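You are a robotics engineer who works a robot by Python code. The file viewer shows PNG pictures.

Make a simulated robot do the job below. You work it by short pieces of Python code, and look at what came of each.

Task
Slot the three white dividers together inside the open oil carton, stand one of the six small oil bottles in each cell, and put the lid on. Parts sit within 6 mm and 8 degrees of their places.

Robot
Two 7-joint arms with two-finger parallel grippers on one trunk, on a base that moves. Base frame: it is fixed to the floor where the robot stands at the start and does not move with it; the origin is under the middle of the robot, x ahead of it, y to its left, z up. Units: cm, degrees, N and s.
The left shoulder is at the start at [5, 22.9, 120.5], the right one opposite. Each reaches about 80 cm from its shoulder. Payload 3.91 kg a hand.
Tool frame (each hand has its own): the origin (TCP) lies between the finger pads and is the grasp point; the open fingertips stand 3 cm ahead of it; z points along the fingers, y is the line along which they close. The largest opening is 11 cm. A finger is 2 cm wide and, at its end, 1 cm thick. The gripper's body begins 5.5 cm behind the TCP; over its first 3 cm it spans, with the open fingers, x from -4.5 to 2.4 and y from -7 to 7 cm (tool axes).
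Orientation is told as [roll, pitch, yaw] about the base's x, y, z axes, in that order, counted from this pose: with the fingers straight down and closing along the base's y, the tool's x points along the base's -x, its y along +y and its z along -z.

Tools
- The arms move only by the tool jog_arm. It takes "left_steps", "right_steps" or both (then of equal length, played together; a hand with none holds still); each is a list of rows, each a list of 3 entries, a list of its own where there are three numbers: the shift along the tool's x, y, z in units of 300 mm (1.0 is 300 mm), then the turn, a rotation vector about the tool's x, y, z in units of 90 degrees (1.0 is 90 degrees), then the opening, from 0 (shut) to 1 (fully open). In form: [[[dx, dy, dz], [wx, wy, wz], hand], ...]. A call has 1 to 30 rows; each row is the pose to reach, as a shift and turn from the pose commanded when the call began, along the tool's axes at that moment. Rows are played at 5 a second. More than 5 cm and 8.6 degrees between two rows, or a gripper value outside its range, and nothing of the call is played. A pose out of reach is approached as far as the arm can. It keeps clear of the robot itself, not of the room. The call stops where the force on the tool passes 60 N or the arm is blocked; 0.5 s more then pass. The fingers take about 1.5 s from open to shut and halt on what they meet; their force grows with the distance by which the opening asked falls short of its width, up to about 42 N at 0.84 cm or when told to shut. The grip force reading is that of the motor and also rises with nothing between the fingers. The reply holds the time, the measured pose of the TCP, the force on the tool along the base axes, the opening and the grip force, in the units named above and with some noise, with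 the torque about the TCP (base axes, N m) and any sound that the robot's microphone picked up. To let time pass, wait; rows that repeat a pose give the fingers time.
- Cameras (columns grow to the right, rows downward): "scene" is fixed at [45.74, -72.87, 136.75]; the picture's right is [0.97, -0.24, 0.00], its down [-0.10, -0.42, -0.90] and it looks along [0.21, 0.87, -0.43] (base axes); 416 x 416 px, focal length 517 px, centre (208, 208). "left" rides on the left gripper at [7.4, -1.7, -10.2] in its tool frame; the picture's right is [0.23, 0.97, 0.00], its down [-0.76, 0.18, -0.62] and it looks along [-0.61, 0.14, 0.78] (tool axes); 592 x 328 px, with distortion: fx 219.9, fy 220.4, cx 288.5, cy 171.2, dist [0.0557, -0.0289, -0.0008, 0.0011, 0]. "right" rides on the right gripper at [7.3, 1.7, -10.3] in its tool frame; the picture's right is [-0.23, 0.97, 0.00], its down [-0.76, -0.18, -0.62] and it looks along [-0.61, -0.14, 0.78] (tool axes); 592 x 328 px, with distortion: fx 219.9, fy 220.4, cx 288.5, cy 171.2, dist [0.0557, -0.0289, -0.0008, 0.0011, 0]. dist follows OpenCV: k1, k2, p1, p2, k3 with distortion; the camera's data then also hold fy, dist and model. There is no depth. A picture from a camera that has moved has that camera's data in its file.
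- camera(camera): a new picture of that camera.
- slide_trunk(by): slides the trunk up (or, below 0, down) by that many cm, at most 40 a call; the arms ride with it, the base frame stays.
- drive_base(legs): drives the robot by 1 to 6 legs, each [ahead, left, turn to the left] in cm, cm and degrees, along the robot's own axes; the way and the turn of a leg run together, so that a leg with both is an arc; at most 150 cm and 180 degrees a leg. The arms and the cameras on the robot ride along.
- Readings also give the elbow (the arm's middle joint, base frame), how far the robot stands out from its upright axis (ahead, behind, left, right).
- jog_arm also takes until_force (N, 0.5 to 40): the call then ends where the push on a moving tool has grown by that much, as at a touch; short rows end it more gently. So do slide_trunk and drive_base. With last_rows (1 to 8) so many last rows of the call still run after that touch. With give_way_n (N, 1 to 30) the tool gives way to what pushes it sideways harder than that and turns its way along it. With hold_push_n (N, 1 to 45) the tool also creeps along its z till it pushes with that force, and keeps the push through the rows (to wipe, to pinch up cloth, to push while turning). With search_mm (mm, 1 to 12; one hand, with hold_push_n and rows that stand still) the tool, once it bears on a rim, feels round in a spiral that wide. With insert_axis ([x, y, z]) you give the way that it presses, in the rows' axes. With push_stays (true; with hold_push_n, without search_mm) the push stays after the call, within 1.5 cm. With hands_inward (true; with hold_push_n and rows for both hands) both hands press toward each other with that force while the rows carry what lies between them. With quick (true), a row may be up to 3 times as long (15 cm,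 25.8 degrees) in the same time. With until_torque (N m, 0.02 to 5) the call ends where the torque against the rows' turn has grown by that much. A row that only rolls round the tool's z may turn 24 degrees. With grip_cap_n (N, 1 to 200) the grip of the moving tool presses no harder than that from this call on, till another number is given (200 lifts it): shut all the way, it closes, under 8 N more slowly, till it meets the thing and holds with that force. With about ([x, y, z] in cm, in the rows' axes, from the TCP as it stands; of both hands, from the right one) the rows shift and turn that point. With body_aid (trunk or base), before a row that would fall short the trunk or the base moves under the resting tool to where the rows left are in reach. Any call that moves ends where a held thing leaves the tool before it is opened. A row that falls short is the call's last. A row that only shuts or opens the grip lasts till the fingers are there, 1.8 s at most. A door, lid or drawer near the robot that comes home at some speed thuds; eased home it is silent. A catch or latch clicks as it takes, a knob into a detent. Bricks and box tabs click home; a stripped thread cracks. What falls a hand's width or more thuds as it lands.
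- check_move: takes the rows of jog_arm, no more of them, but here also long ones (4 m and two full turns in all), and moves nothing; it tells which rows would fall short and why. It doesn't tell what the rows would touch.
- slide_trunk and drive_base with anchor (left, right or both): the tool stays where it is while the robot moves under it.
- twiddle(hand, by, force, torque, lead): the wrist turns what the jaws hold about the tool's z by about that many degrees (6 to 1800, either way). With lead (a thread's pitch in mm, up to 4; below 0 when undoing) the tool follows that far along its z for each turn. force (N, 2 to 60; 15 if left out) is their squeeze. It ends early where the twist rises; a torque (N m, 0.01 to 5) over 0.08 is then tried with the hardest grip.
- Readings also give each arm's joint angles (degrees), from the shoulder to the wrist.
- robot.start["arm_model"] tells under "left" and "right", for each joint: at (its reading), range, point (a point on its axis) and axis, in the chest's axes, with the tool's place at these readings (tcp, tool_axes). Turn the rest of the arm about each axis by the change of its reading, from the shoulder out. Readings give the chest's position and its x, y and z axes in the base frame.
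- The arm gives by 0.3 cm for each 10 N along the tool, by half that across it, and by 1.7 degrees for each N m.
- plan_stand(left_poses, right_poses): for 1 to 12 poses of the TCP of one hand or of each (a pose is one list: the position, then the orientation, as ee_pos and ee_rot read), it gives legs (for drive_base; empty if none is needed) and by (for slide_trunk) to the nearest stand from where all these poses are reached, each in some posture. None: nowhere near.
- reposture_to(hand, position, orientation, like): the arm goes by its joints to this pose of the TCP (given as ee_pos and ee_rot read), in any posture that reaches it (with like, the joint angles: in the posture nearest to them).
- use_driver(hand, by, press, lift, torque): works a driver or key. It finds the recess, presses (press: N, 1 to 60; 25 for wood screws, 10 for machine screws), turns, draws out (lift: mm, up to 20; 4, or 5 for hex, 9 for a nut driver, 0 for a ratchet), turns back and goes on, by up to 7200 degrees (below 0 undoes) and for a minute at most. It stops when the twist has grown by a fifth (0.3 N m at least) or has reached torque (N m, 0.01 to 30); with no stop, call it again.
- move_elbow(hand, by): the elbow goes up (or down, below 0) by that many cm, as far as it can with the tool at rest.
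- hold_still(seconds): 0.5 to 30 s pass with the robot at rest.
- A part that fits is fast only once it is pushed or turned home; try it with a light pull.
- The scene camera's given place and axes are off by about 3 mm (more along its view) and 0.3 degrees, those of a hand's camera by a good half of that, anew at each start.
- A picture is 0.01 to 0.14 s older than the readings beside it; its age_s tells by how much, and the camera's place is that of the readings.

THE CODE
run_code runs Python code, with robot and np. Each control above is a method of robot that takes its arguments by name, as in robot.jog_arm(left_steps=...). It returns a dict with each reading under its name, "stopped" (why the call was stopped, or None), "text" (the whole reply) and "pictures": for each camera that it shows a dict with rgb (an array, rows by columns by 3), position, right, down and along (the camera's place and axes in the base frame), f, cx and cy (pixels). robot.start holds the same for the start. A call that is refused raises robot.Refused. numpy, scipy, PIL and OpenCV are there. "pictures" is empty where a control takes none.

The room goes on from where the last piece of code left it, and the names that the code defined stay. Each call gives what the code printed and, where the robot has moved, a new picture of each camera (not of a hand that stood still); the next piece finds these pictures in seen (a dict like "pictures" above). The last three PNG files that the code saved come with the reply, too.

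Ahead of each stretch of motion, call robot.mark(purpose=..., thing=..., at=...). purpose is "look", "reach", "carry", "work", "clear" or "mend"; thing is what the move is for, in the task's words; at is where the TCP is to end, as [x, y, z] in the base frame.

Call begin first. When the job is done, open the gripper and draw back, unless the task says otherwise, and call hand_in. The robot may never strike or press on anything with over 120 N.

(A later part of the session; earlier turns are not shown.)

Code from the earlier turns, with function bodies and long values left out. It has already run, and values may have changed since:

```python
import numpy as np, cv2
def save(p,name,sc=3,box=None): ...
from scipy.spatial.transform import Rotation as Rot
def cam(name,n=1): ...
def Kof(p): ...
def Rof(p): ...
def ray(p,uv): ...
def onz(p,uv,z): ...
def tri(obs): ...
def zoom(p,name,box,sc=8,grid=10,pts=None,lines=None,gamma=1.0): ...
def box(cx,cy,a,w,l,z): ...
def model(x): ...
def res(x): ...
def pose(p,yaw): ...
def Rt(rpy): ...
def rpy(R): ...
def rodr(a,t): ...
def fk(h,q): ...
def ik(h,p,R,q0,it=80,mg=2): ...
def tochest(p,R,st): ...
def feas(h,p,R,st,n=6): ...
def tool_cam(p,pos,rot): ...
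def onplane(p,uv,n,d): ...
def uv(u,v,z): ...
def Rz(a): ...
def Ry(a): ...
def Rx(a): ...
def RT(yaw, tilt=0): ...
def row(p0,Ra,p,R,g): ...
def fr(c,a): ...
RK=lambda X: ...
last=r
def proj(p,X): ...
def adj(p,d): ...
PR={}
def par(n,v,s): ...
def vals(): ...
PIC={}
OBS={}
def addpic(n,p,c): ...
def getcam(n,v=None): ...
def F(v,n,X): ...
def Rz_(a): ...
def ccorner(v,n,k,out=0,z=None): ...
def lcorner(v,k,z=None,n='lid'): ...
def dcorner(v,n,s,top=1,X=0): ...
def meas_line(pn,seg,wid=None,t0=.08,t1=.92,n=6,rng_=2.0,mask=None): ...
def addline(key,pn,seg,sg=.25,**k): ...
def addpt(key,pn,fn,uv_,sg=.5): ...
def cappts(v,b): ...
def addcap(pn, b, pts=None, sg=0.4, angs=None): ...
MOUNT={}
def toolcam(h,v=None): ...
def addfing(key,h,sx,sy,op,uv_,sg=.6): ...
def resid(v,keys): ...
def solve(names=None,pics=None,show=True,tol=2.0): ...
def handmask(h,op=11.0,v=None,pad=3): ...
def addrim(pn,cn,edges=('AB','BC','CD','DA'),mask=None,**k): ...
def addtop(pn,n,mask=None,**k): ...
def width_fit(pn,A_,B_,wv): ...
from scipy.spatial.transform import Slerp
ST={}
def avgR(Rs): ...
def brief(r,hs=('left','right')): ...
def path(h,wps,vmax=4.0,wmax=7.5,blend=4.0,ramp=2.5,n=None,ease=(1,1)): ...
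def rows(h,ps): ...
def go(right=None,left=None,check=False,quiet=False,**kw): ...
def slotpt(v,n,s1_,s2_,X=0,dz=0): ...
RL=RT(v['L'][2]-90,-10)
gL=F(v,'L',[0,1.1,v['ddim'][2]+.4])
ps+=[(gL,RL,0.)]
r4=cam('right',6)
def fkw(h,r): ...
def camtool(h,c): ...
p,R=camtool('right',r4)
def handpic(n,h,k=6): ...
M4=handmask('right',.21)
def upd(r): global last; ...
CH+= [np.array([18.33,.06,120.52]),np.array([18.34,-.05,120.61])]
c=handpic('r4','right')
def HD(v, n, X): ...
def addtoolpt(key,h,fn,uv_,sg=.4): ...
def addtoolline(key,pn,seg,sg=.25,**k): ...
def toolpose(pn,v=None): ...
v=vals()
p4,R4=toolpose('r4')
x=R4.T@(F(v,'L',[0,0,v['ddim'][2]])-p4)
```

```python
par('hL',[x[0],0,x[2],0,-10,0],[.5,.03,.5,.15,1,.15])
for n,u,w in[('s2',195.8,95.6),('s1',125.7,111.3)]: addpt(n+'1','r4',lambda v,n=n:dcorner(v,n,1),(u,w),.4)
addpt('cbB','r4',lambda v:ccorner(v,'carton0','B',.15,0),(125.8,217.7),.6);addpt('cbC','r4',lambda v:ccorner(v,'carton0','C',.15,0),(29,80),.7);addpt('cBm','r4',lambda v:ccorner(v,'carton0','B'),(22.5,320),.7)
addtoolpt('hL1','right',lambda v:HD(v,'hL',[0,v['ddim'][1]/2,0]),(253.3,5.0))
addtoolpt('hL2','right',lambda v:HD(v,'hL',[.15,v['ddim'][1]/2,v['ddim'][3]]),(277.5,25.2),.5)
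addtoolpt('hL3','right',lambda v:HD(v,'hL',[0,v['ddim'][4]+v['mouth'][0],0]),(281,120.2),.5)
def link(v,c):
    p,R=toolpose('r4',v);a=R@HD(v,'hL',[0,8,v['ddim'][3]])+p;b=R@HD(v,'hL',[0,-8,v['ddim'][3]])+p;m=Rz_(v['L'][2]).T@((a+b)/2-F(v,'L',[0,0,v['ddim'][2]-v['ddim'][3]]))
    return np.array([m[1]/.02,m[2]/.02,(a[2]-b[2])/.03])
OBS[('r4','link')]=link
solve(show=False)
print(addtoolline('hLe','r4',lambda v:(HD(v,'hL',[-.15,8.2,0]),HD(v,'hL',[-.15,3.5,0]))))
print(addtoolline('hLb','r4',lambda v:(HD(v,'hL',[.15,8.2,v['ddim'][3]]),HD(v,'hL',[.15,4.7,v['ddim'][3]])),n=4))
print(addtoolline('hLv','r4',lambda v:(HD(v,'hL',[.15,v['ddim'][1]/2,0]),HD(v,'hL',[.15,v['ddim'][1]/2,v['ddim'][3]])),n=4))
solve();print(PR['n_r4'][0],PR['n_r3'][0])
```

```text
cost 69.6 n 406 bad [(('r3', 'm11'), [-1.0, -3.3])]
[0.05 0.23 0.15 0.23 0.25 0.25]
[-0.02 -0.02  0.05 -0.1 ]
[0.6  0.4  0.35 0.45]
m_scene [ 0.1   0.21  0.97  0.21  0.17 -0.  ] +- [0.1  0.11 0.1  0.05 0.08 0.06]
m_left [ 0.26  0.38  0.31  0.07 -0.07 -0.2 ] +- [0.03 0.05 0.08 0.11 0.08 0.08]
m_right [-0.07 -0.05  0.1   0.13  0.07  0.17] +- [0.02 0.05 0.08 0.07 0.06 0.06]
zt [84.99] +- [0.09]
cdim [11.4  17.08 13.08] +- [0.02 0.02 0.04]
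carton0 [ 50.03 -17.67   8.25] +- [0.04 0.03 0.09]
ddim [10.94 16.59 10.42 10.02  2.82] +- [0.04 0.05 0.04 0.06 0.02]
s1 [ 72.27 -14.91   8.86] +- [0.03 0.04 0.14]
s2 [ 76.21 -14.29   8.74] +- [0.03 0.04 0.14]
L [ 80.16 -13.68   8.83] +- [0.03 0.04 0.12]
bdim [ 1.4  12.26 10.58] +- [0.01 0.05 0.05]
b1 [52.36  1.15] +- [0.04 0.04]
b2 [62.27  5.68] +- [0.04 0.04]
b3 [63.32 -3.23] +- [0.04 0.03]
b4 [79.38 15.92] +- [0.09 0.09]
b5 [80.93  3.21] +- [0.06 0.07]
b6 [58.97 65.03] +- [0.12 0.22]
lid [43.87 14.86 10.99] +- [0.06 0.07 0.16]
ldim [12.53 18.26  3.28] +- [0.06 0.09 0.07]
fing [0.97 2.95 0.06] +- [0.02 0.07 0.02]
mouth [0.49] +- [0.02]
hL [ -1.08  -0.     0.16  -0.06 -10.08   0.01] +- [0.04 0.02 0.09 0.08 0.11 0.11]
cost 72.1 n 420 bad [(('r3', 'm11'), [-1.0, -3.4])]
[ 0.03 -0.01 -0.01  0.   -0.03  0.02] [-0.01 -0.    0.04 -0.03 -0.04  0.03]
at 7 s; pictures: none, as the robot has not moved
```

```python
def divpose(hn,top,a):
    q=PR[hn][0];Rq=Rot.from_rotvec(q[3:],degrees=True).as_matrix();Z=Rz_(a)
    R=np.c_[Z[:,1],Z[:,0],[0,0,-1]]@Rq.T;return np.array(top)-R@q[:3],R
v=vals()
pH,RH=divpose('hL',F(v,'carton0',[0,0,13.1+10+1.0]),v['carton0'][2]);print(pH,rpy(RH))
p0=ST['right']['p']
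ps=path('right',[(p0+[0,0,4],None,0,2.0),(p0+[0,0,15.5],None,0,3.5),(pH+[3,0.4,1.7],RH,0),(pH,RH,0,2.0)],blend=3.5)
for q in ps:print(q[0],end=' ')
go(right=ps,check=True)
robot.mark(purpose="carry",thing="long white divider",at=(pH-[0,0,13.8]).tolist())
r=go(right=ps)
c=handpic('r5','right');v=vals()
def rimlines(cn): v=vals();return [(ccorner(v,cn,a,o),ccorner(v,cn,b,o)) for a,b in('AB','BC','CD','DA') for o in(-.15,)]
zoom(c,'a.png',(170,0,410,230),6,20,lines=rimlines('carton0'))
s5=cam('scene',8);save(s5,'b.png',3)
```

```text
[ 49.89 -16.64 109.43] [ -0.06  10.08 -81.75]
[ 79.97 -12.64  96.11] [ 79.97 -12.64  97.25] [ 79.97 -12.64  99.33] [ 79.97 -12.64 102.07] [ 79.97 -12.64 105.35] [ 79.9  -12.65 108.66] [ 78.51 -12.84 110.79] [ 75.35 -13.26 111.21] [ 71.59 -13.76 111.2 ] [ 67.83 -14.26 111.18] [ 64.06 -14.76 111.17] [ 60.3  -15.26 111.16] [ 56.54 -15.75 111.14] [ 53.29 -16.19 110.9 ] [ 51.2  -16.46 110.17] [ 50.21 -16.6  109.61] [ 49.89 -16.64 109.43] 17 rows: every row is in reach
t 10.9 stopped None chest [18.28, 0.06, 120.13]
right [ 49.79 -16.47 109.27] [  0.2   10.36 -81.89] F [0.0, -0.4, 0.5] M [0.05, 0.02, 0.01] op 0.21 42.3 q [94.1, 57.7, -76.7, 132.7, -73.2, 91.0, -21.1] elb [41.39, -48.34, 121.91]
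  > right joints allow a turn about the tool's z of: [190.0, -150.0]
at 11 s; pictures: scene, right, a.png, b.png
```

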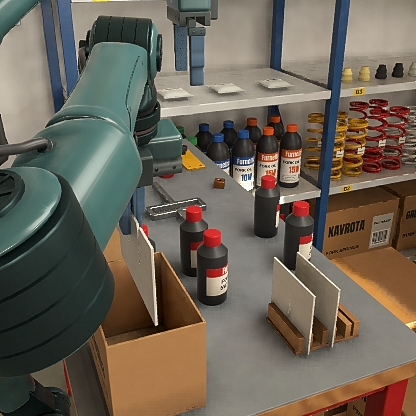

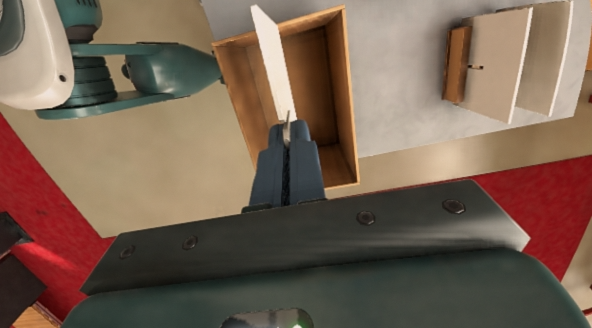

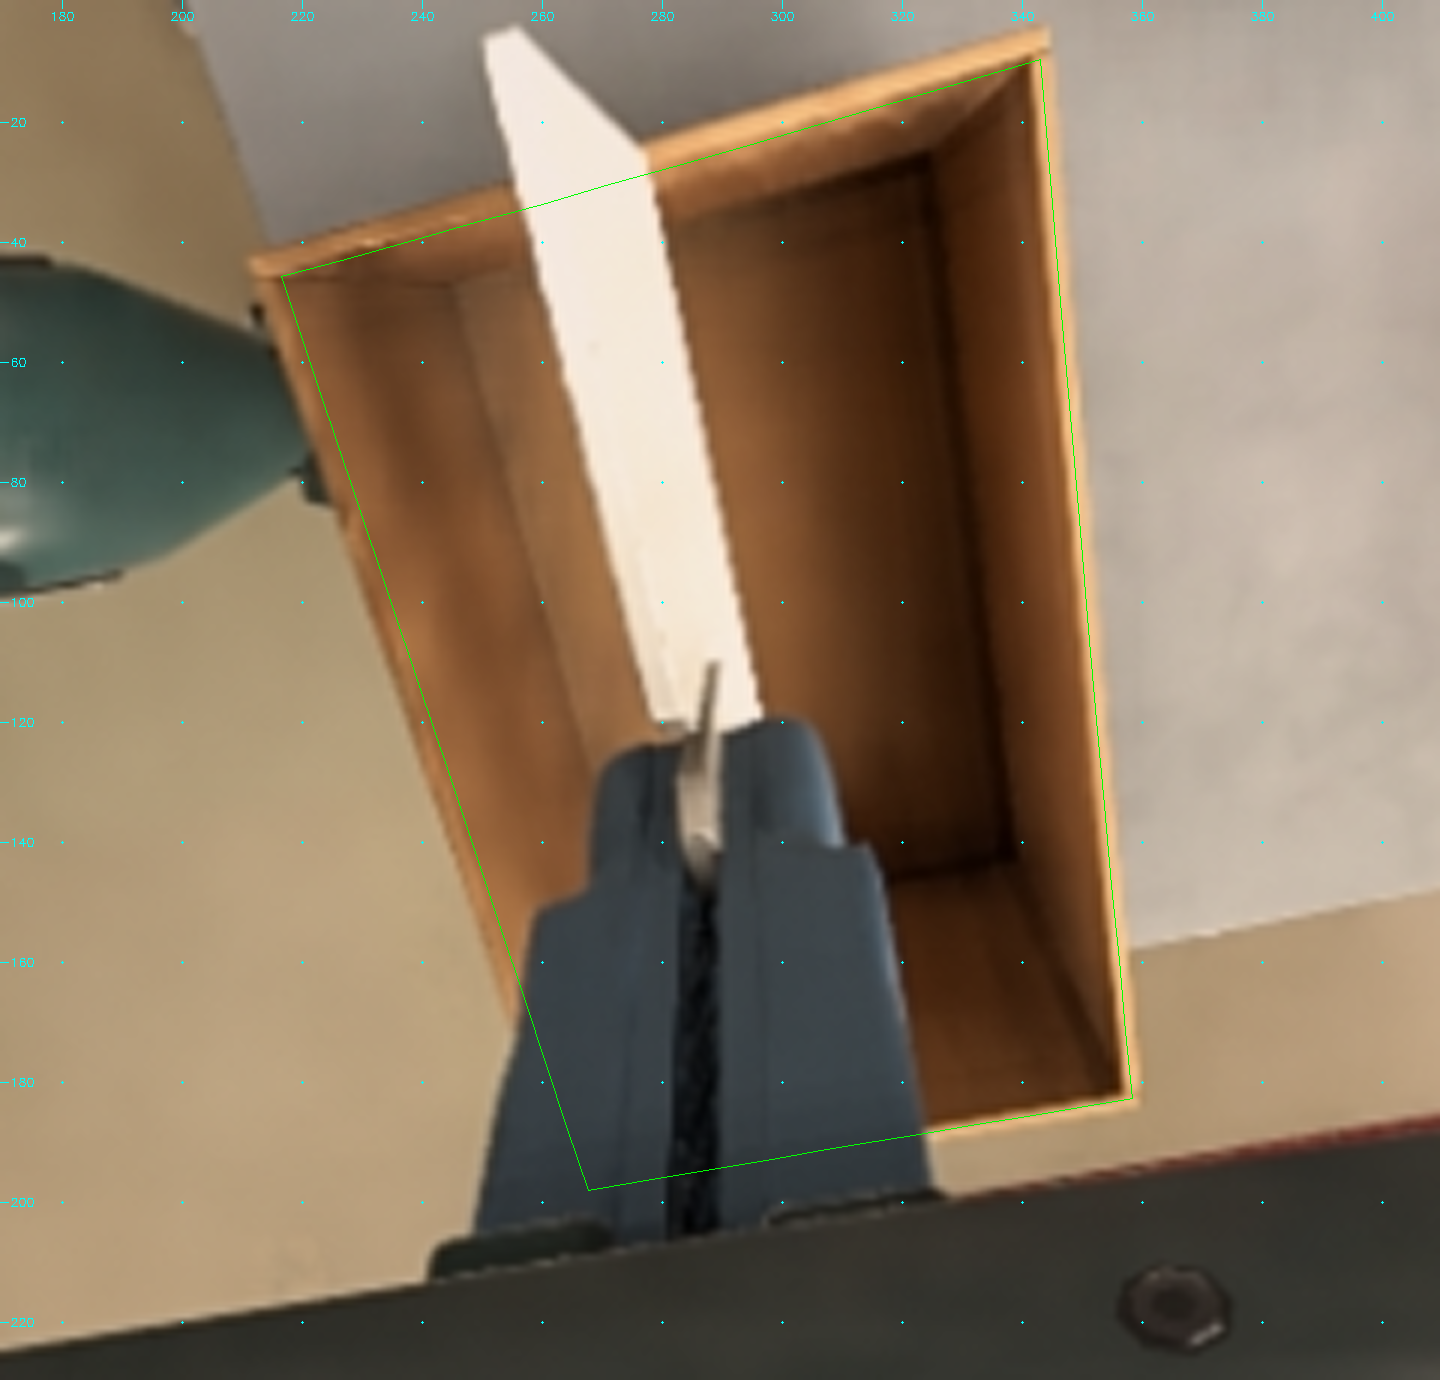

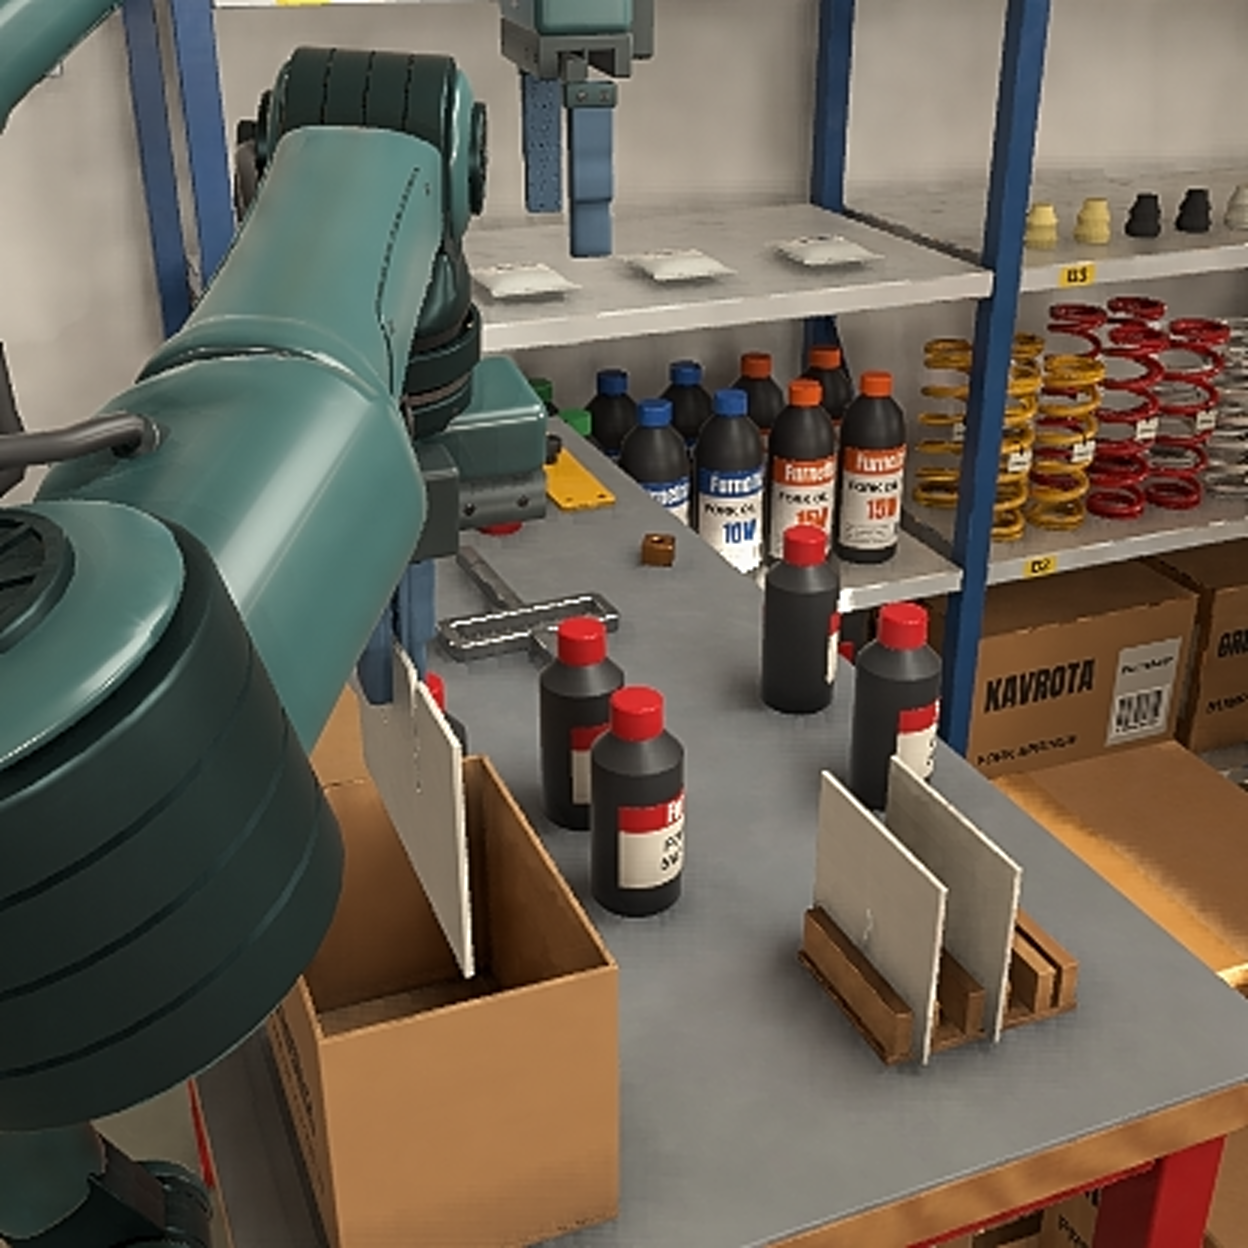

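```python
print(ST['right']['dev']);print(camtool('right',seen['right'])[0],camtool('right',cam('right'))[0],camtool('right',last['pictures']['right'])[0])
def heldmask(h,hn,L,v=None,pad=3):
    v=v or vals();m=np.zeros((328,592),np.uint8)
    P_=HD(v,hn,[[x,y,z] for x in(-.15,.15) for y in(-L/2,L/2) for z in(0,10)]);cv2.fillConvexPoly(m,cv2.convexHull(proj(toolcam(h,v),P_).round().astype(np.int32)),1)
    return cv2.dilate(m,np.ones((2*pad+1,)*2,np.uint8))>0
M5=handmask('right',.21)|heldmask('right','hL',16.6)
addrim('r5','carton0',mask=M5,n=10)
print(addtoolline('hLe5','r5',lambda v:(HD(v,'hL',[-.15,8.2,0]),HD(v,'hL',[-.15,3.5,0]))))
print(addtoolline('hLb5','r5',lambda v:(HD(v,'hL',[.15,8.2,v['ddim'][3]]),HD(v,'hL',[.15,1.7,v['ddim'][3]])),n=4))
print(addtoolline('hLv5','r5',lambda v:(HD(v,'hL',[.15,v['ddim'][1]/2,0]),HD(v,'hL',[.15,v['ddim'][1]/2,v['ddim'][3]])),n=4))
addpic('s5',s5,'scene')
def W(v,pn,hn,X): p,R=toolpose(pn,v);return HD(v,hn,X)@R.T+p
v=vals()
zoom(getcam('s5'),'a.png',(110,200,190,345),9,5,pts=[W(v,'r5','hL',[0,-8.3,z]) for z in(0,10)])
zoom(getcam('r5'),'b.png',(430,0,592,130),8,5,pts=[dcorner(v,n,s_) for n in('s1','s2') for s_ in(-1,1)])
```

```text
[[ 0.02  0.07 -0.01]
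 [ 0.02 -0.04  0.05]
 [-0.04 -0.02 -0.04]]
Traceback (most recent call last):
  File "code28", line 2, in <module>
    print(ST['right']['dev']);print(camtool('right',seen['right'])[0],camtool('right',cam('right'))[0],camtool('right',last['pictures']['right'])[0])
                                                                                                                       ~~~~~~~~~~~~~~~~^^^^^^^^^
KeyError: 'right'
at 11 s; pictures: none, as the robot has not moved
```

```python
print(last['pictures'].keys(),camtool('right',seen['right'])[0],camtool('right',cam('right'))[0])
def heldmask(h,hn,L,v=None,pad=3):
    v=v or vals();m=np.zeros((328,592),np.uint8)
    P_=HD(v,hn,[[x,y,z] for x in(-.15,.15) for y in(-L/2,L/2) for z in(0,10)]);cv2.fillConvexPoly(m,cv2.convexHull(proj(toolcam(h,v),P_).round().astype(np.int32)),1)
    return cv2.dilate(m,np.ones((2*pad+1,)*2,np.uint8))>0
M5=handmask('right',.21)|heldmask('right','hL',16.6)
addrim('r5','carton0',mask=M5,n=10)
print(addtoolline('hLe5','r5',lambda v:(HD(v,'hL',[-.15,8.2,0]),HD(v,'hL',[-.15,3.5,0]))))
print(addtoolline('hLb5','r5',lambda v:(HD(v,'hL',[.15,8.2,v['ddim'][3]]),HD(v,'hL',[.15,1.7,v['ddim'][3]])),n=4))
print(addtoolline('hLv5','r5',lambda v:(HD(v,'hL',[.15,v['ddim'][1]/2,0]),HD(v,'hL',[.15,v['ddim'][1]/2,v['ddim'][3]])),n=4))
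addpic('s5',s5,'scene')
def W(v,pn,hn,X): p,R=toolpose(pn,v);return HD(v,hn,X)@R.T+p
v=vals()
zoom(getcam('s5'),'a.png',(110,200,190,345),9,5,pts=[W(v,'r5','hL',[0,-8.3,z]) for z in(0,10)])
zoom(getcam('r5'),'b.png',(430,0,592,130),8,5,pts=[dcorner(v,n,s_) for n in('s1','s2') for s_ in(-1,1)])
```

```text
dict_keys([]) [ 49.8  -16.51 109.31] [ 49.8  -16.51 109.31]
r5 AB [-0.67 -0.7 ]
r5 BC [-1.25 -1.32 -1.32 -1.35 -1.32 -1.32 -1.35 -1.47 -1.57 -1.65]
r5 CD [0.88 0.7  0.68 0.78 0.58]
r5 DA [1.03]
[ 0.05  0.   -0.05 -0.15 -0.1  -0.17]
[-0.02  0.03  0.05  0.13]
[0.35 0.2  0.08 0.03]
at 11 s; pictures: a.png, b.png
```

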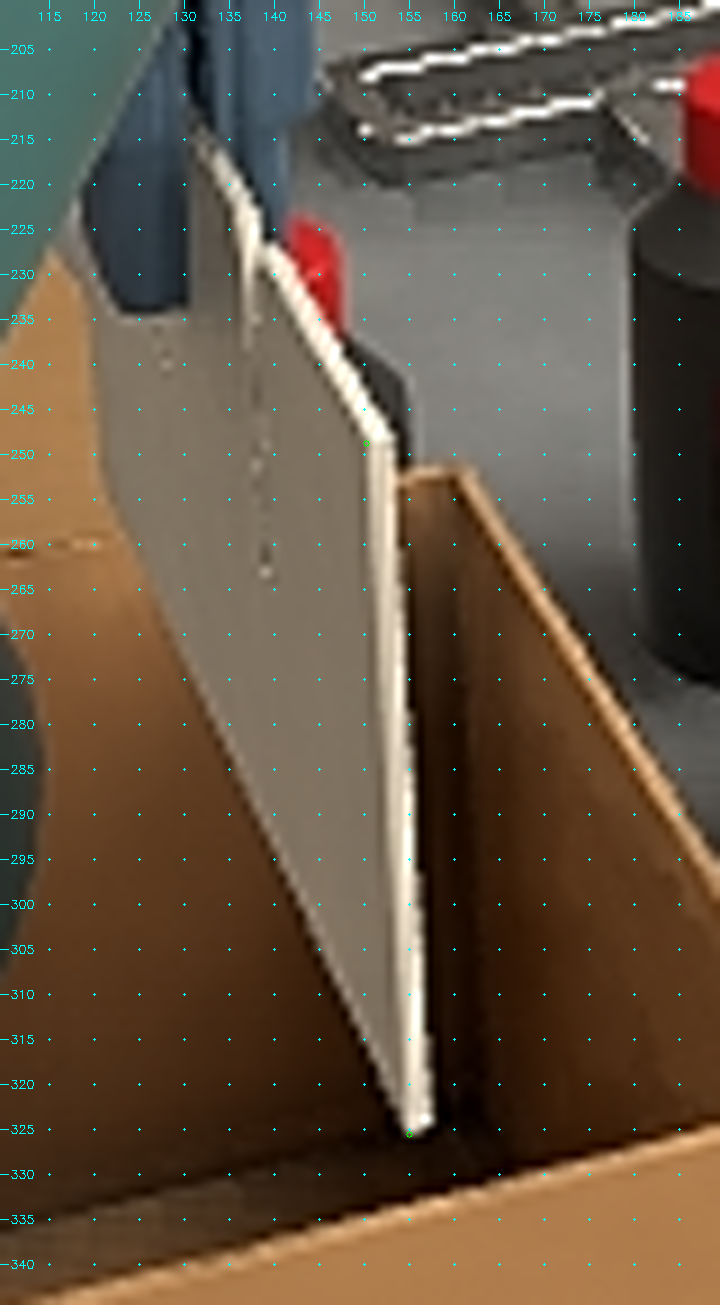

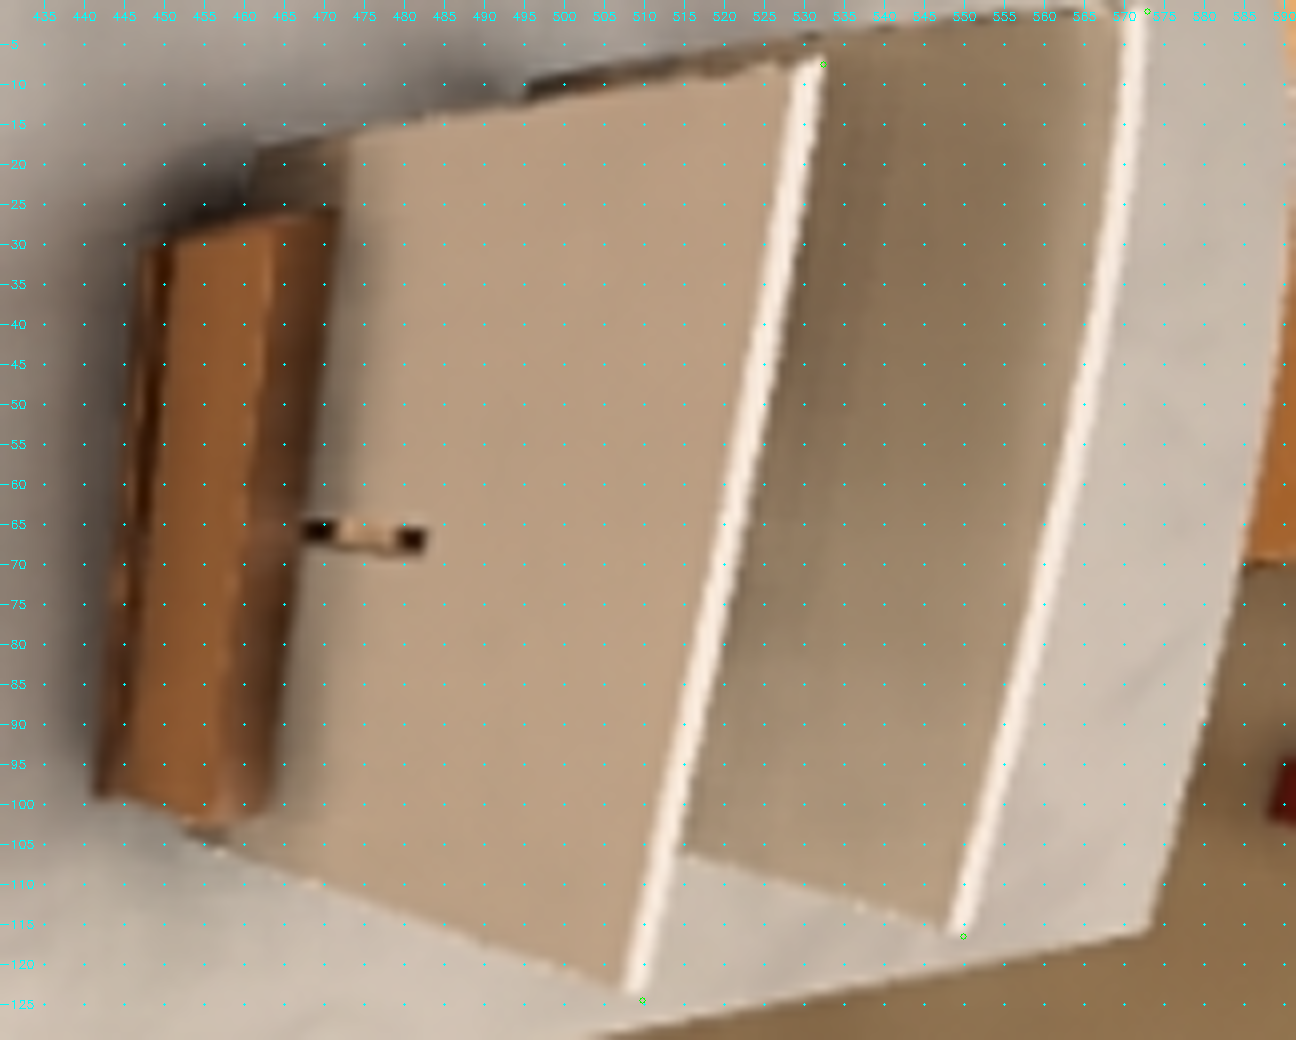

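```python
for n,s_,u,w in[('s1',1,530.8,6.7),('s1',-1,508.5,123.8),('s2',-1,549.3,116.3)]: addpt(n+str(s_),'r5',lambda v,n=n,s_=s_:dcorner(v,n,s_),(u,w),.5)
addtop('r5','s1',rng_=3);addtop('r5','s2',rng_=3)
addpt('Lt','s5',lambda v:W(v,'r5','hL',[0,-v['ddim'][1]/2,0]),(151.9,248.7),.5)
addpt('Lb','s5',lambda v:W(v,'r5','hL',[0,-v['ddim'][1]/2,v['ddim'][3]]),(155.9,325.4),.4)
print(addline('Lv','s5',lambda v:(W(v,'r5','hL',[0,-v['ddim'][1]/2,1.5]),W(v,'r5','hL',[0,-v['ddim'][1]/2,9.7])),wid=Rz_(8.2)[:,0]*.3,rng_=2.5))
print(addline('Lbe','s5',lambda v:(W(v,'r5','hL',[-.15,-8.2,v['ddim'][3]]),W(v,'r5','hL',[-.15,5,v['ddim'][3]])),rng_=2.))
solve()
print([(n,PR[n][0]) for n in PR if n[:2]=='n_'])
def inC(v,cn,X): return (np.asarray(X)-F(v,cn,[0,0,0]))@Rz_(v[cn][2])
v=vals();print(inC(v,'carton0',W(v,'r5','hL',[[0,s_*v['ddim'][1]/2,z] for z in(10,0) for s_ in(-1,1)])), 'inner half',(v['cdim'][:2]-.3)/2)
```

```text
r5 s1 [-1.32 -1.4  -1.37 -1.47 -1.5  -1.57]
r5 s2 [-1.02 -1.07 -1.27 -1.3  -1.3  -1.42]
[-1.5  -1.37 -1.47 -1.3  -1.37 -1.22]
[1.13 1.08 1.2  1.1  1.2  1.13]
m_scene [-0.    0.17  0.92  0.21  0.12  0.02] +- [0.09 0.1  0.09 0.05 0.07 0.05]
m_left [ 0.27  0.38  0.27  0.08 -0.07 -0.21] +- [0.03 0.05 0.08 0.11 0.08 0.07]
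m_right [-0.06 -0.04  0.05  0.13  0.11  0.14] +- [0.02 0.05 0.07 0.06 0.05 0.06]
zt [85.] +- [0.09]
cdim [11.4  17.08 13.09] +- [0.02 0.02 0.04]
carton0 [ 49.99 -17.65   8.22] +- [0.03 0.03 0.08]
ddim [10.95 16.61 10.42 10.    2.82] +- [0.03 0.04 0.04 0.04 0.02]
s1 [ 72.25 -14.89   8.85] +- [0.03 0.03 0.12]
s2 [ 76.2  -14.28   8.8 ] +- [0.03 0.03 0.12]
L [ 80.15 -13.66   8.79] +- [0.03 0.04 0.12]
bdim [ 1.4  12.27 10.59] +- [0.01 0.05 0.05]
b1 [52.32  1.17] +- [0.04 0.04]
b2 [62.25  5.69] +- [0.04 0.04]
b3 [63.3  -3.21] +- [0.03 0.03]
b4 [79.36 15.94] +- [0.09 0.09]
b5 [80.92  3.24] +- [0.06 0.07]
b6 [58.98 65.05] +- [0.11 0.22]
lid [43.85 14.89 10.96] +- [0.05 0.07 0.16]
ldim [12.53 18.26  3.28] +- [0.06 0.09 0.07]
fing [0.98 2.95 0.07] +- [0.02 0.07 0.02]
mouth [0.5] +- [0.02]
hL [ -1.07   0.01   0.13  -0.04 -10.04   0.01] +- [0.03 0.02 0.08 0.07 0.1  0.08]
cost 80.9 n 486 bad [(('r3', 'm11'), [-1.0, -3.5])]
[('n_l0', array([ 0.02,  0.  ,  0.01,  0.01,  0.01, -0.03])), ('n_r0', array([0.  , 0.  , 0.01, 0.  , 0.02, 0.01])), ('n_l2', array([ 0.01, -0.01, -0.01, -0.03, -0.03,  0.01])), ('n_r2', array([-0.01, -0.02, -0.06,  0.01,  0.02, -0.06])), ('n_r3', array([-0.03, -0.  ,  0.05, -0.03, -0.04,  0.03])), ('n_r4', array([ 0.02, -0.02, -0.01,  0.  , -0.03,  0.03])), ('n_r5', array([ 0.07,  0.03, -0.01,  0.02, -0.01, -0.02]))]
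[[ 0.07 -8.13 13.93]
 [ 0.12  8.48 14.01]
 [ 0.02 -8.18 23.93]
 [ 0.07  8.43 24.01]] inner half [5.55 8.39]
at 11 s; pictures: none, as the robot has not moved
```

```python
def sync(h,pn): ST[h]['p'],ST[h]['R']=toolpose(pn)
sync('right','r5');v=vals()
pH,RH=divpose('hL',F(v,'carton0',[0,0,13.09+10+.2]),v['carton0'][2]);print(pH,rpy(RH),ST['right']['p'],rpy(ST['right']['R']))
r=go(right=path('right',[(pH,RH,0)],n=2,ease=(0,0)))
def lookC(pn,cn,mask,free=(),prior=None):
    c=handpic(pn,'right' if pn[0]=='r' else 'left')
    addrim(pn,cn,mask=mask,n=10,rng_=3)
    solve(['n_'+pn]+list(free),pics=[pn],show=['n_'+pn]+list(free))
lookC('r6','carton0',M5)
v=vals();print(inC(v,'carton0',W(v,'r6','hL',[[0,s_*v['ddim'][1]/2,z] for z in(10,0) for s_ in(-1,1)])))
s6=cam('scene',8);addpic('s6',s6,'scene')
zoom(getcam('r6'),'a.png',(240,5,320,60),16,5,pts=W(v,'r6','hL',[[x,v['ddim'][1]/2,10] for x in(-.15,.15)]),lines=rimlines('carton0'))
zoom(getcam('s6'),'b.png',(130,305,190,350),16,5,pts=[W(v,'r6','hL',[0,-8.3,10])],lines=rimlines('carton0'))
```

```text
[ 49.83 -16.63 108.61] [ -0.04  10.04 -81.78] [ 49.86 -16.5  109.29] [  0.21  10.33 -81.9 ]
t 11.6 stopped None chest [18.29, 0.05, 120.14]
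right [ 49.73 -16.57 108.51] [ -0.09  10.01 -81.95] F [0.0, 0.4, 0.1] M [0.0, 0.01, 0.01] op 0.21 41.9 q [93.2, 57.7, -77.3, 133.0, -74.4, 90.8, -21.2] elb [41.59, -48.38, 121.88]
  > right joints allow a turn about the tool's z of: [190.0, -150.0]
r6 AB [-1.02 -0.97]
r6 BC [-1.1  -1.1  -1.15 -1.15 -1.2  -1.22 -1.17 -1.27 -1.4  -1.42]
r6 CD [0.73 0.6  0.7  0.55 0.35]
r6 DA [0.63 3.5  3.5  3.45 3.45]
n_r6 [ 0.08 -0.01  0.02  0.02 -0.11 -0.07] +- [0.02 0.03 0.02 0.06 0.06 0.06]
cost 58.7 n 22 bad [(('r6', 'rimAB'), [3.2, 3.0]), (('r6', 'rimDA'), [3.3, -8.6, -8.8, -8.8, -9.0])]
[[-0.   -8.28 13.18]
 [ 0.05  8.33 13.16]
 [-0.01 -8.27 23.18]
 [ 0.04  8.34 23.16]]
at 12 s; pictures: scene, right, a.png, b.png
```

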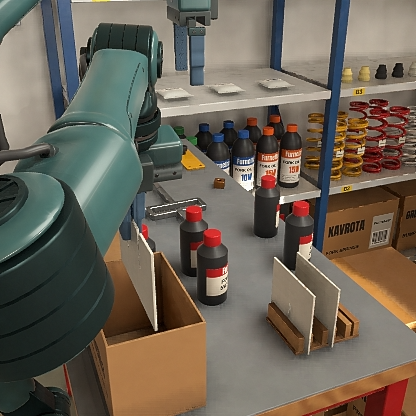

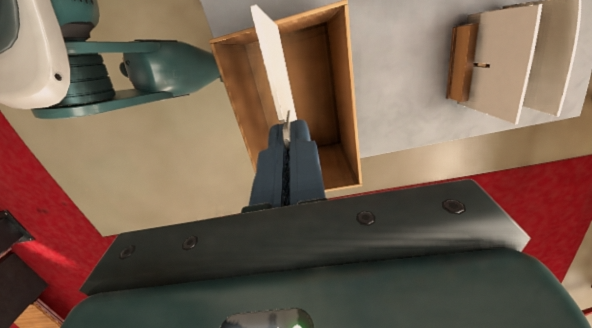

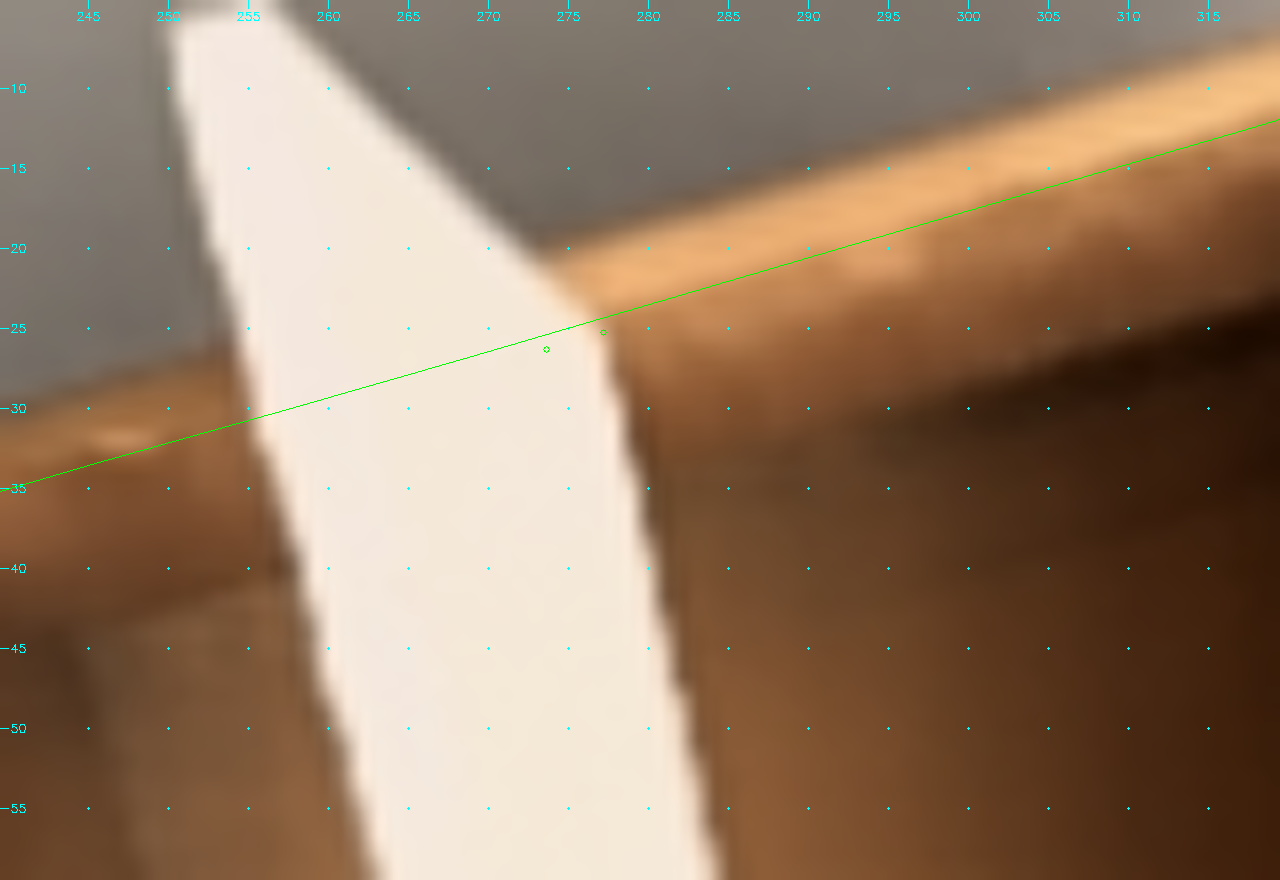

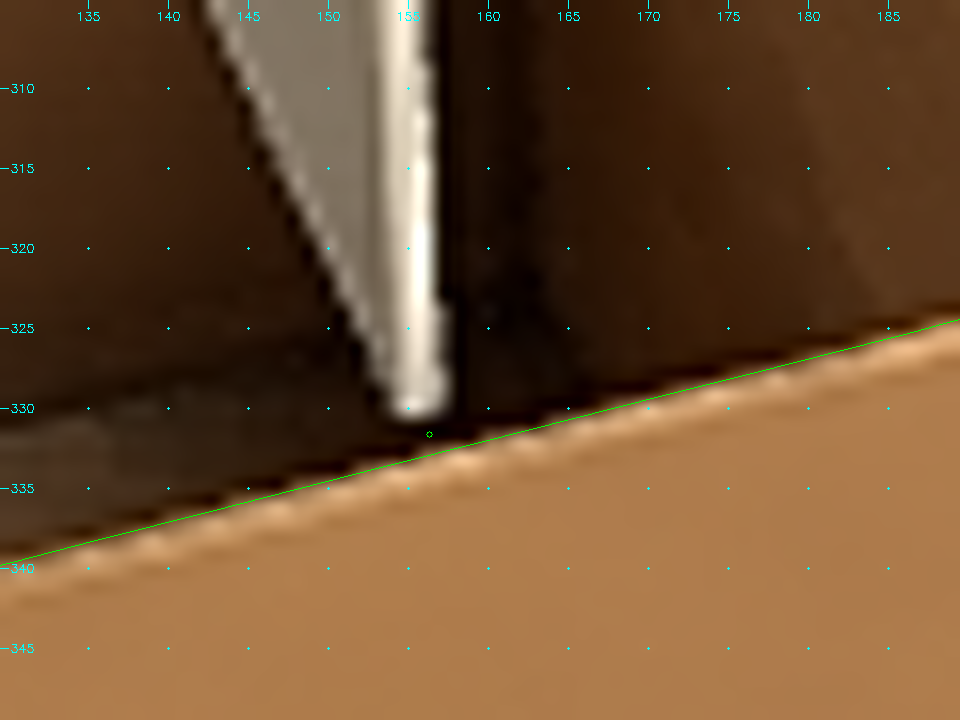

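```python
del OBS[('r6','rimDA')]
addpt('Lb','s6',lambda v:W(v,'r6','hL',[0,-v['ddim'][1]/2,v['ddim'][3]]),(155.7,330.6),.4)
print(addline('Lv','s6',lambda v:(W(v,'r6','hL',[0,-v['ddim'][1]/2,1.5]),W(v,'r6','hL',[0,-v['ddim'][1]/2,9.7])),wid=Rz_(8.2)[:,0]*.3,rng_=2.5))
print(addline('Lbe','s6',lambda v:(W(v,'r6','hL',[-.15,-8.2,v['ddim'][3]]),W(v,'r6','hL',[-.15,5,v['ddim'][3]])),rng_=2.))
addtop('r6','s1',rng_=3);addtop('r6','s2',rng_=3)
solve(show=['m_right','carton0','cdim','ddim','hL','n_r5','n_r6','zt'])
v=vals();print(inC(v,'carton0',W(v,'r6','hL',[[0,s_*v['ddim'][1]/2,z] for z in(10,0) for s_ in(-1,1)])),toolpose('r6')[0],ST['right']['p'])
```

```text
[0.03 0.2  0.13 0.28 0.13 0.3 ]
[-0.1  -0.02  0.03  0.13  0.05  0.18]
r6 s1 [-0.25 -0.32 -0.3  -0.35 -0.37 -0.37]
r6 s2 [-0.15 -0.27 -0.32 -0.37 -0.37 -0.45]
m_right [-0.06 -0.03  0.02  0.13  0.1   0.12] +- [0.02 0.05 0.07 0.05 0.05 0.06]
zt [85.] +- [0.09]
cdim [11.41 17.08 13.1 ] +- [0.02 0.02 0.04]
carton0 [ 49.97 -17.64   8.22] +- [0.03 0.03 0.07]
ddim [10.96 16.61 10.43  9.99  2.82] +- [0.03 0.04 0.04 0.04 0.02]
hL [ -1.06   0.01   0.11  -0.06 -10.04   0.02] +- [0.03 0.02 0.08 0.06 0.09 0.08]
n_r5 [ 0.05  0.03  0.    0.01 -0.   -0.01] +- [0.02 0.03 0.02 0.06 0.05 0.05]
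n_r6 [ 0.06  0.04 -0.05  0.04 -0.03 -0.04] +- [0.02 0.03 0.03 0.06 0.05 0.05]
cost 87.3 n 529 bad [(('r3', 'm11'), [-1.0, -3.6])]
[[-0.03 -8.29 13.29]
 [ 0.03  8.32 13.27]
 [-0.03 -8.27 23.29]
 [ 0.03  8.34 23.27]] [ 49.8  -16.59 108.57] [ 49.73 -16.57 108.51]
at 12 s; pictures: none, as the robot has not moved
```

```python
sync('right','r6');v=vals()
def down(h,p1,R1,g,steps):
    p0,R0_=ST[h]['p'],ST[h]['R'];s=np.cumsum(steps)/np.sum(steps);sl=Slerp([0,1],Rot.from_matrix([R0_,R1]))
    return [(p0+(p1-p0)*min(t,1),sl(min(t,1)).as_matrix(),g) for t in s]
p1,R1=divpose('hL',F(v,'carton0',[0,0,10+.22]),v['carton0'][2])
robot.mark(purpose="carry",thing="long white divider",at=p1.tolist())
r=go(right=down('right',p1,R1,0,[.2,.3]+[.5]*24+[.3,.15,.1]),until_force=3)
c=handpic('r7','right');v=vals()
print(inC(v,'carton0',W(v,'r7','hL',[[0,s_*v['ddim'][1]/2,z] for z in(10,0) for s_ in(-1,1)])))
zoom(c,'a.png',(0,0,592,260),2.5,20,lines=rimlines('carton0')[:0]+[(ccorner(v,'carton0','C',-.15),(ccorner(v,'carton0','C',-.15)+ccorner(v,'carton0','B',-.15))/2),(ccorner(v,'carton0','D',-.15),(ccorner(v,'carton0','D',-.15)+ccorner(v,'carton0','A',-.15))/2)])
s7=cam('scene',8);addpic('s7',s7,'scene');zoom(getcam('s7'),'b.png',(60,200,230,416),5,10,lines=rimlines('carton0'))
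```

```text
t 18.1 stopped stopped in row 29 (right hand): the force on the tool changed by as much as was asked; the commanded pose now lies on the row's line, as far along as the tool got chest [18.22, 0.12, 120.53]
right [ 49.75 -16.56  95.6 ] [ -0.01   9.99 -81.5 ] F [0.3, -0.1, 0.7] M [-0.03, 0.0, 0.0] op 0.21 41.9 q [76.2, 58.6, -89.1, 133.5, -98.7, 77.9, -23.9] elb [40.65, -48.37, 116.22]
  > right joints allow a turn about the tool's z of: [190.0, -150.0]
  > stopped in row 29 (right hand): the force on the tool changed by as much as was asked; the commanded pose now lies on the row's line, as far along as the tool got
[[ 0.01 -8.24  0.32]
 [-0.07  8.37  0.31]
 [-0.   -8.23 10.32]
 [-0.07  8.38 10.31]]
at 18 s; pictures: scene, right, a.png, b.png
```

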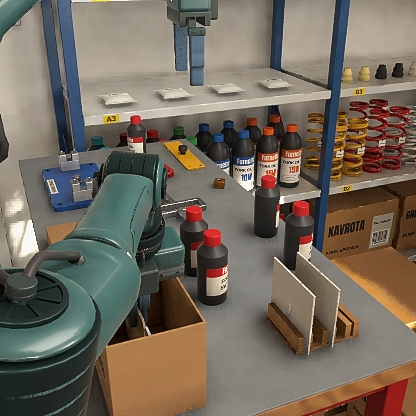

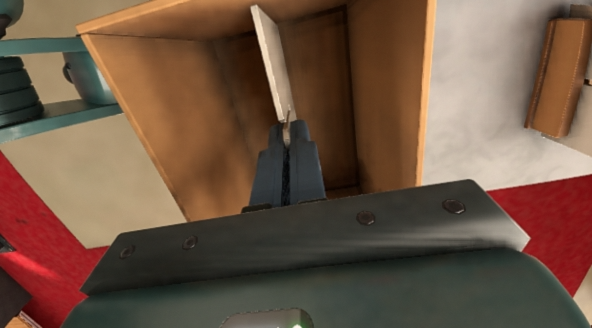

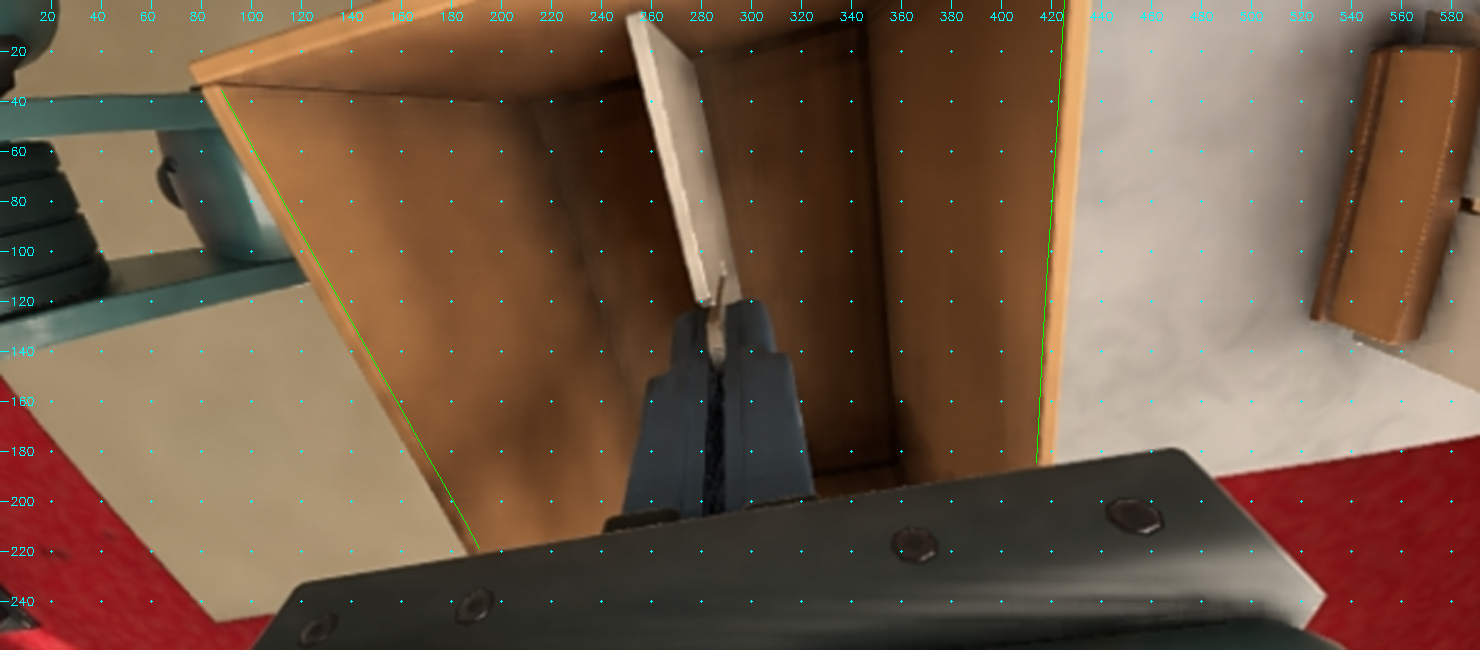

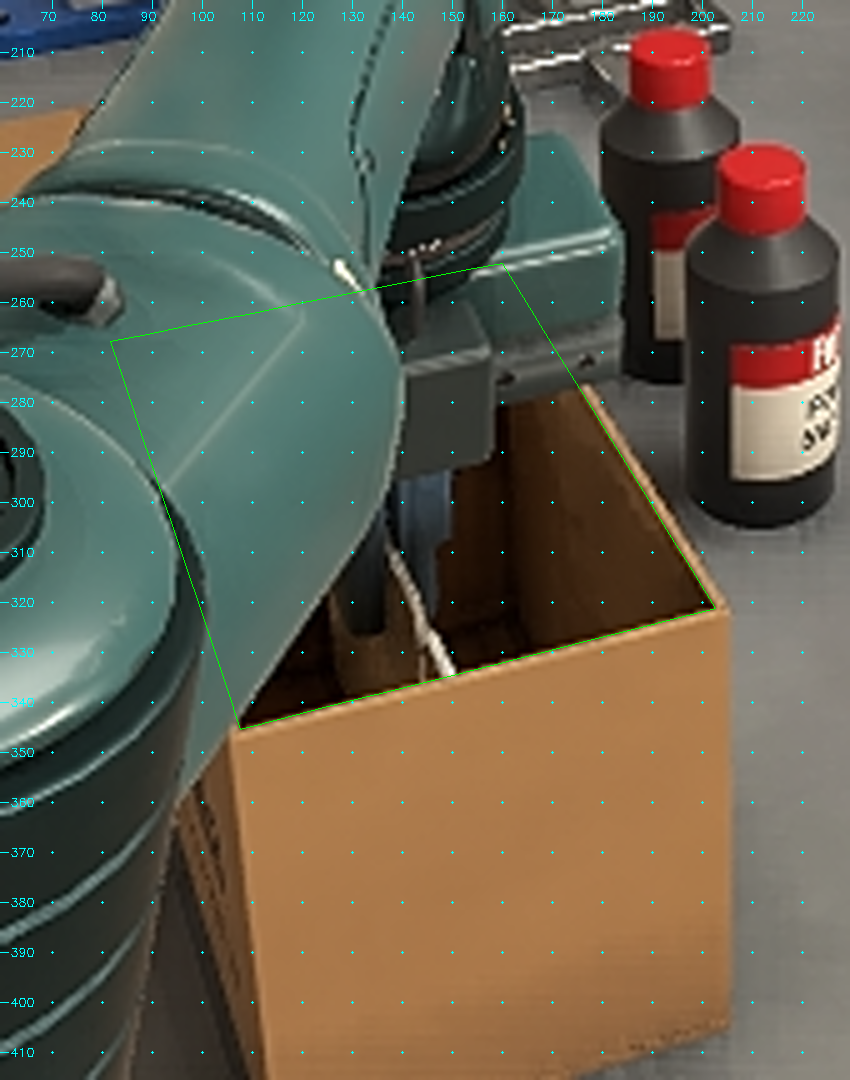

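```python
par('carton1',PR['carton0'][0],[.3,.3,.5])
addrim('s7','carton1',('AB',),t0=.15);addrim('s7','carton1',('BC',),t1=.5,n=4)
addrim('r7','carton1',('BC','CD','DA'),mask=M5,n=10,rng_=3)
solve(['carton1','n_r7'],pics=['r7','s7']);print(PR['n_r7'][0])
v=vals();print(inC(v,'carton1',W(v,'r7','hL',[[0,s_*v['ddim'][1]/2,z] for z in(10,0) for s_ in(-1,1)])))
robot.mark(purpose="clear",thing="long white divider",at=(ST['right']['p']+[0,0,8]).tolist())
p,R=ST['right']['p'],ST['right']['R']
r=go(right=[(p,R,g/11) for g in(.35,.5,.8,1.2)])
c=handpic('r8','right')
zoom(c,'a.png',(220,0,340,200),6,10,lines=[(W(v,'r7','hL',[-.15,8.3,0]),W(v,'r7','hL',[-.15,-3,0])),(W(v,'r7','hL',[.15,8.3,10]),W(v,'r7','hL',[.15,0,10]))])
```

```text
s7 AB [0.05 0.15 0.05 0.13 0.08]
s7 BC [0.05 0.03 0.05 0.05]
r7 BC [2.68 1.58 1.95]
r7 CD [3.5  3.48 3.38]
r7 DA []
carton1 [ 49.98 -17.64   8.18] +- [0.02 0.02 0.15]
cost 7.5 n 15 bad [(('r7', 'rimBC'), [-4.1, 1.0, 0.3])]
[-0.01  0.05  0.06  0.02  0.01 -0.01]
[[-0.03 -8.32  0.3 ]
 [-0.12  8.29  0.28]
 [-0.04 -8.31 10.3 ]
 [-0.12  8.3  10.28]]
t 19.3 stopped None chest [18.22, 0.12, 120.53]
right [ 49.76 -16.58  95.6 ] [ -0.01   9.99 -81.53] F [0.0, 0.3, -0.1] M [0.0, -0.02, 0.0] op 1.16 0.0 q [76.2, 58.7, -89.1, 133.5, -98.7, 77.9, -23.9] elb [40.65, -48.37, 116.22]
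  > right joints allow a turn about the tool's z of: [190.0, -150.0]
at 19 s; pictures: scene, right, a.png
```

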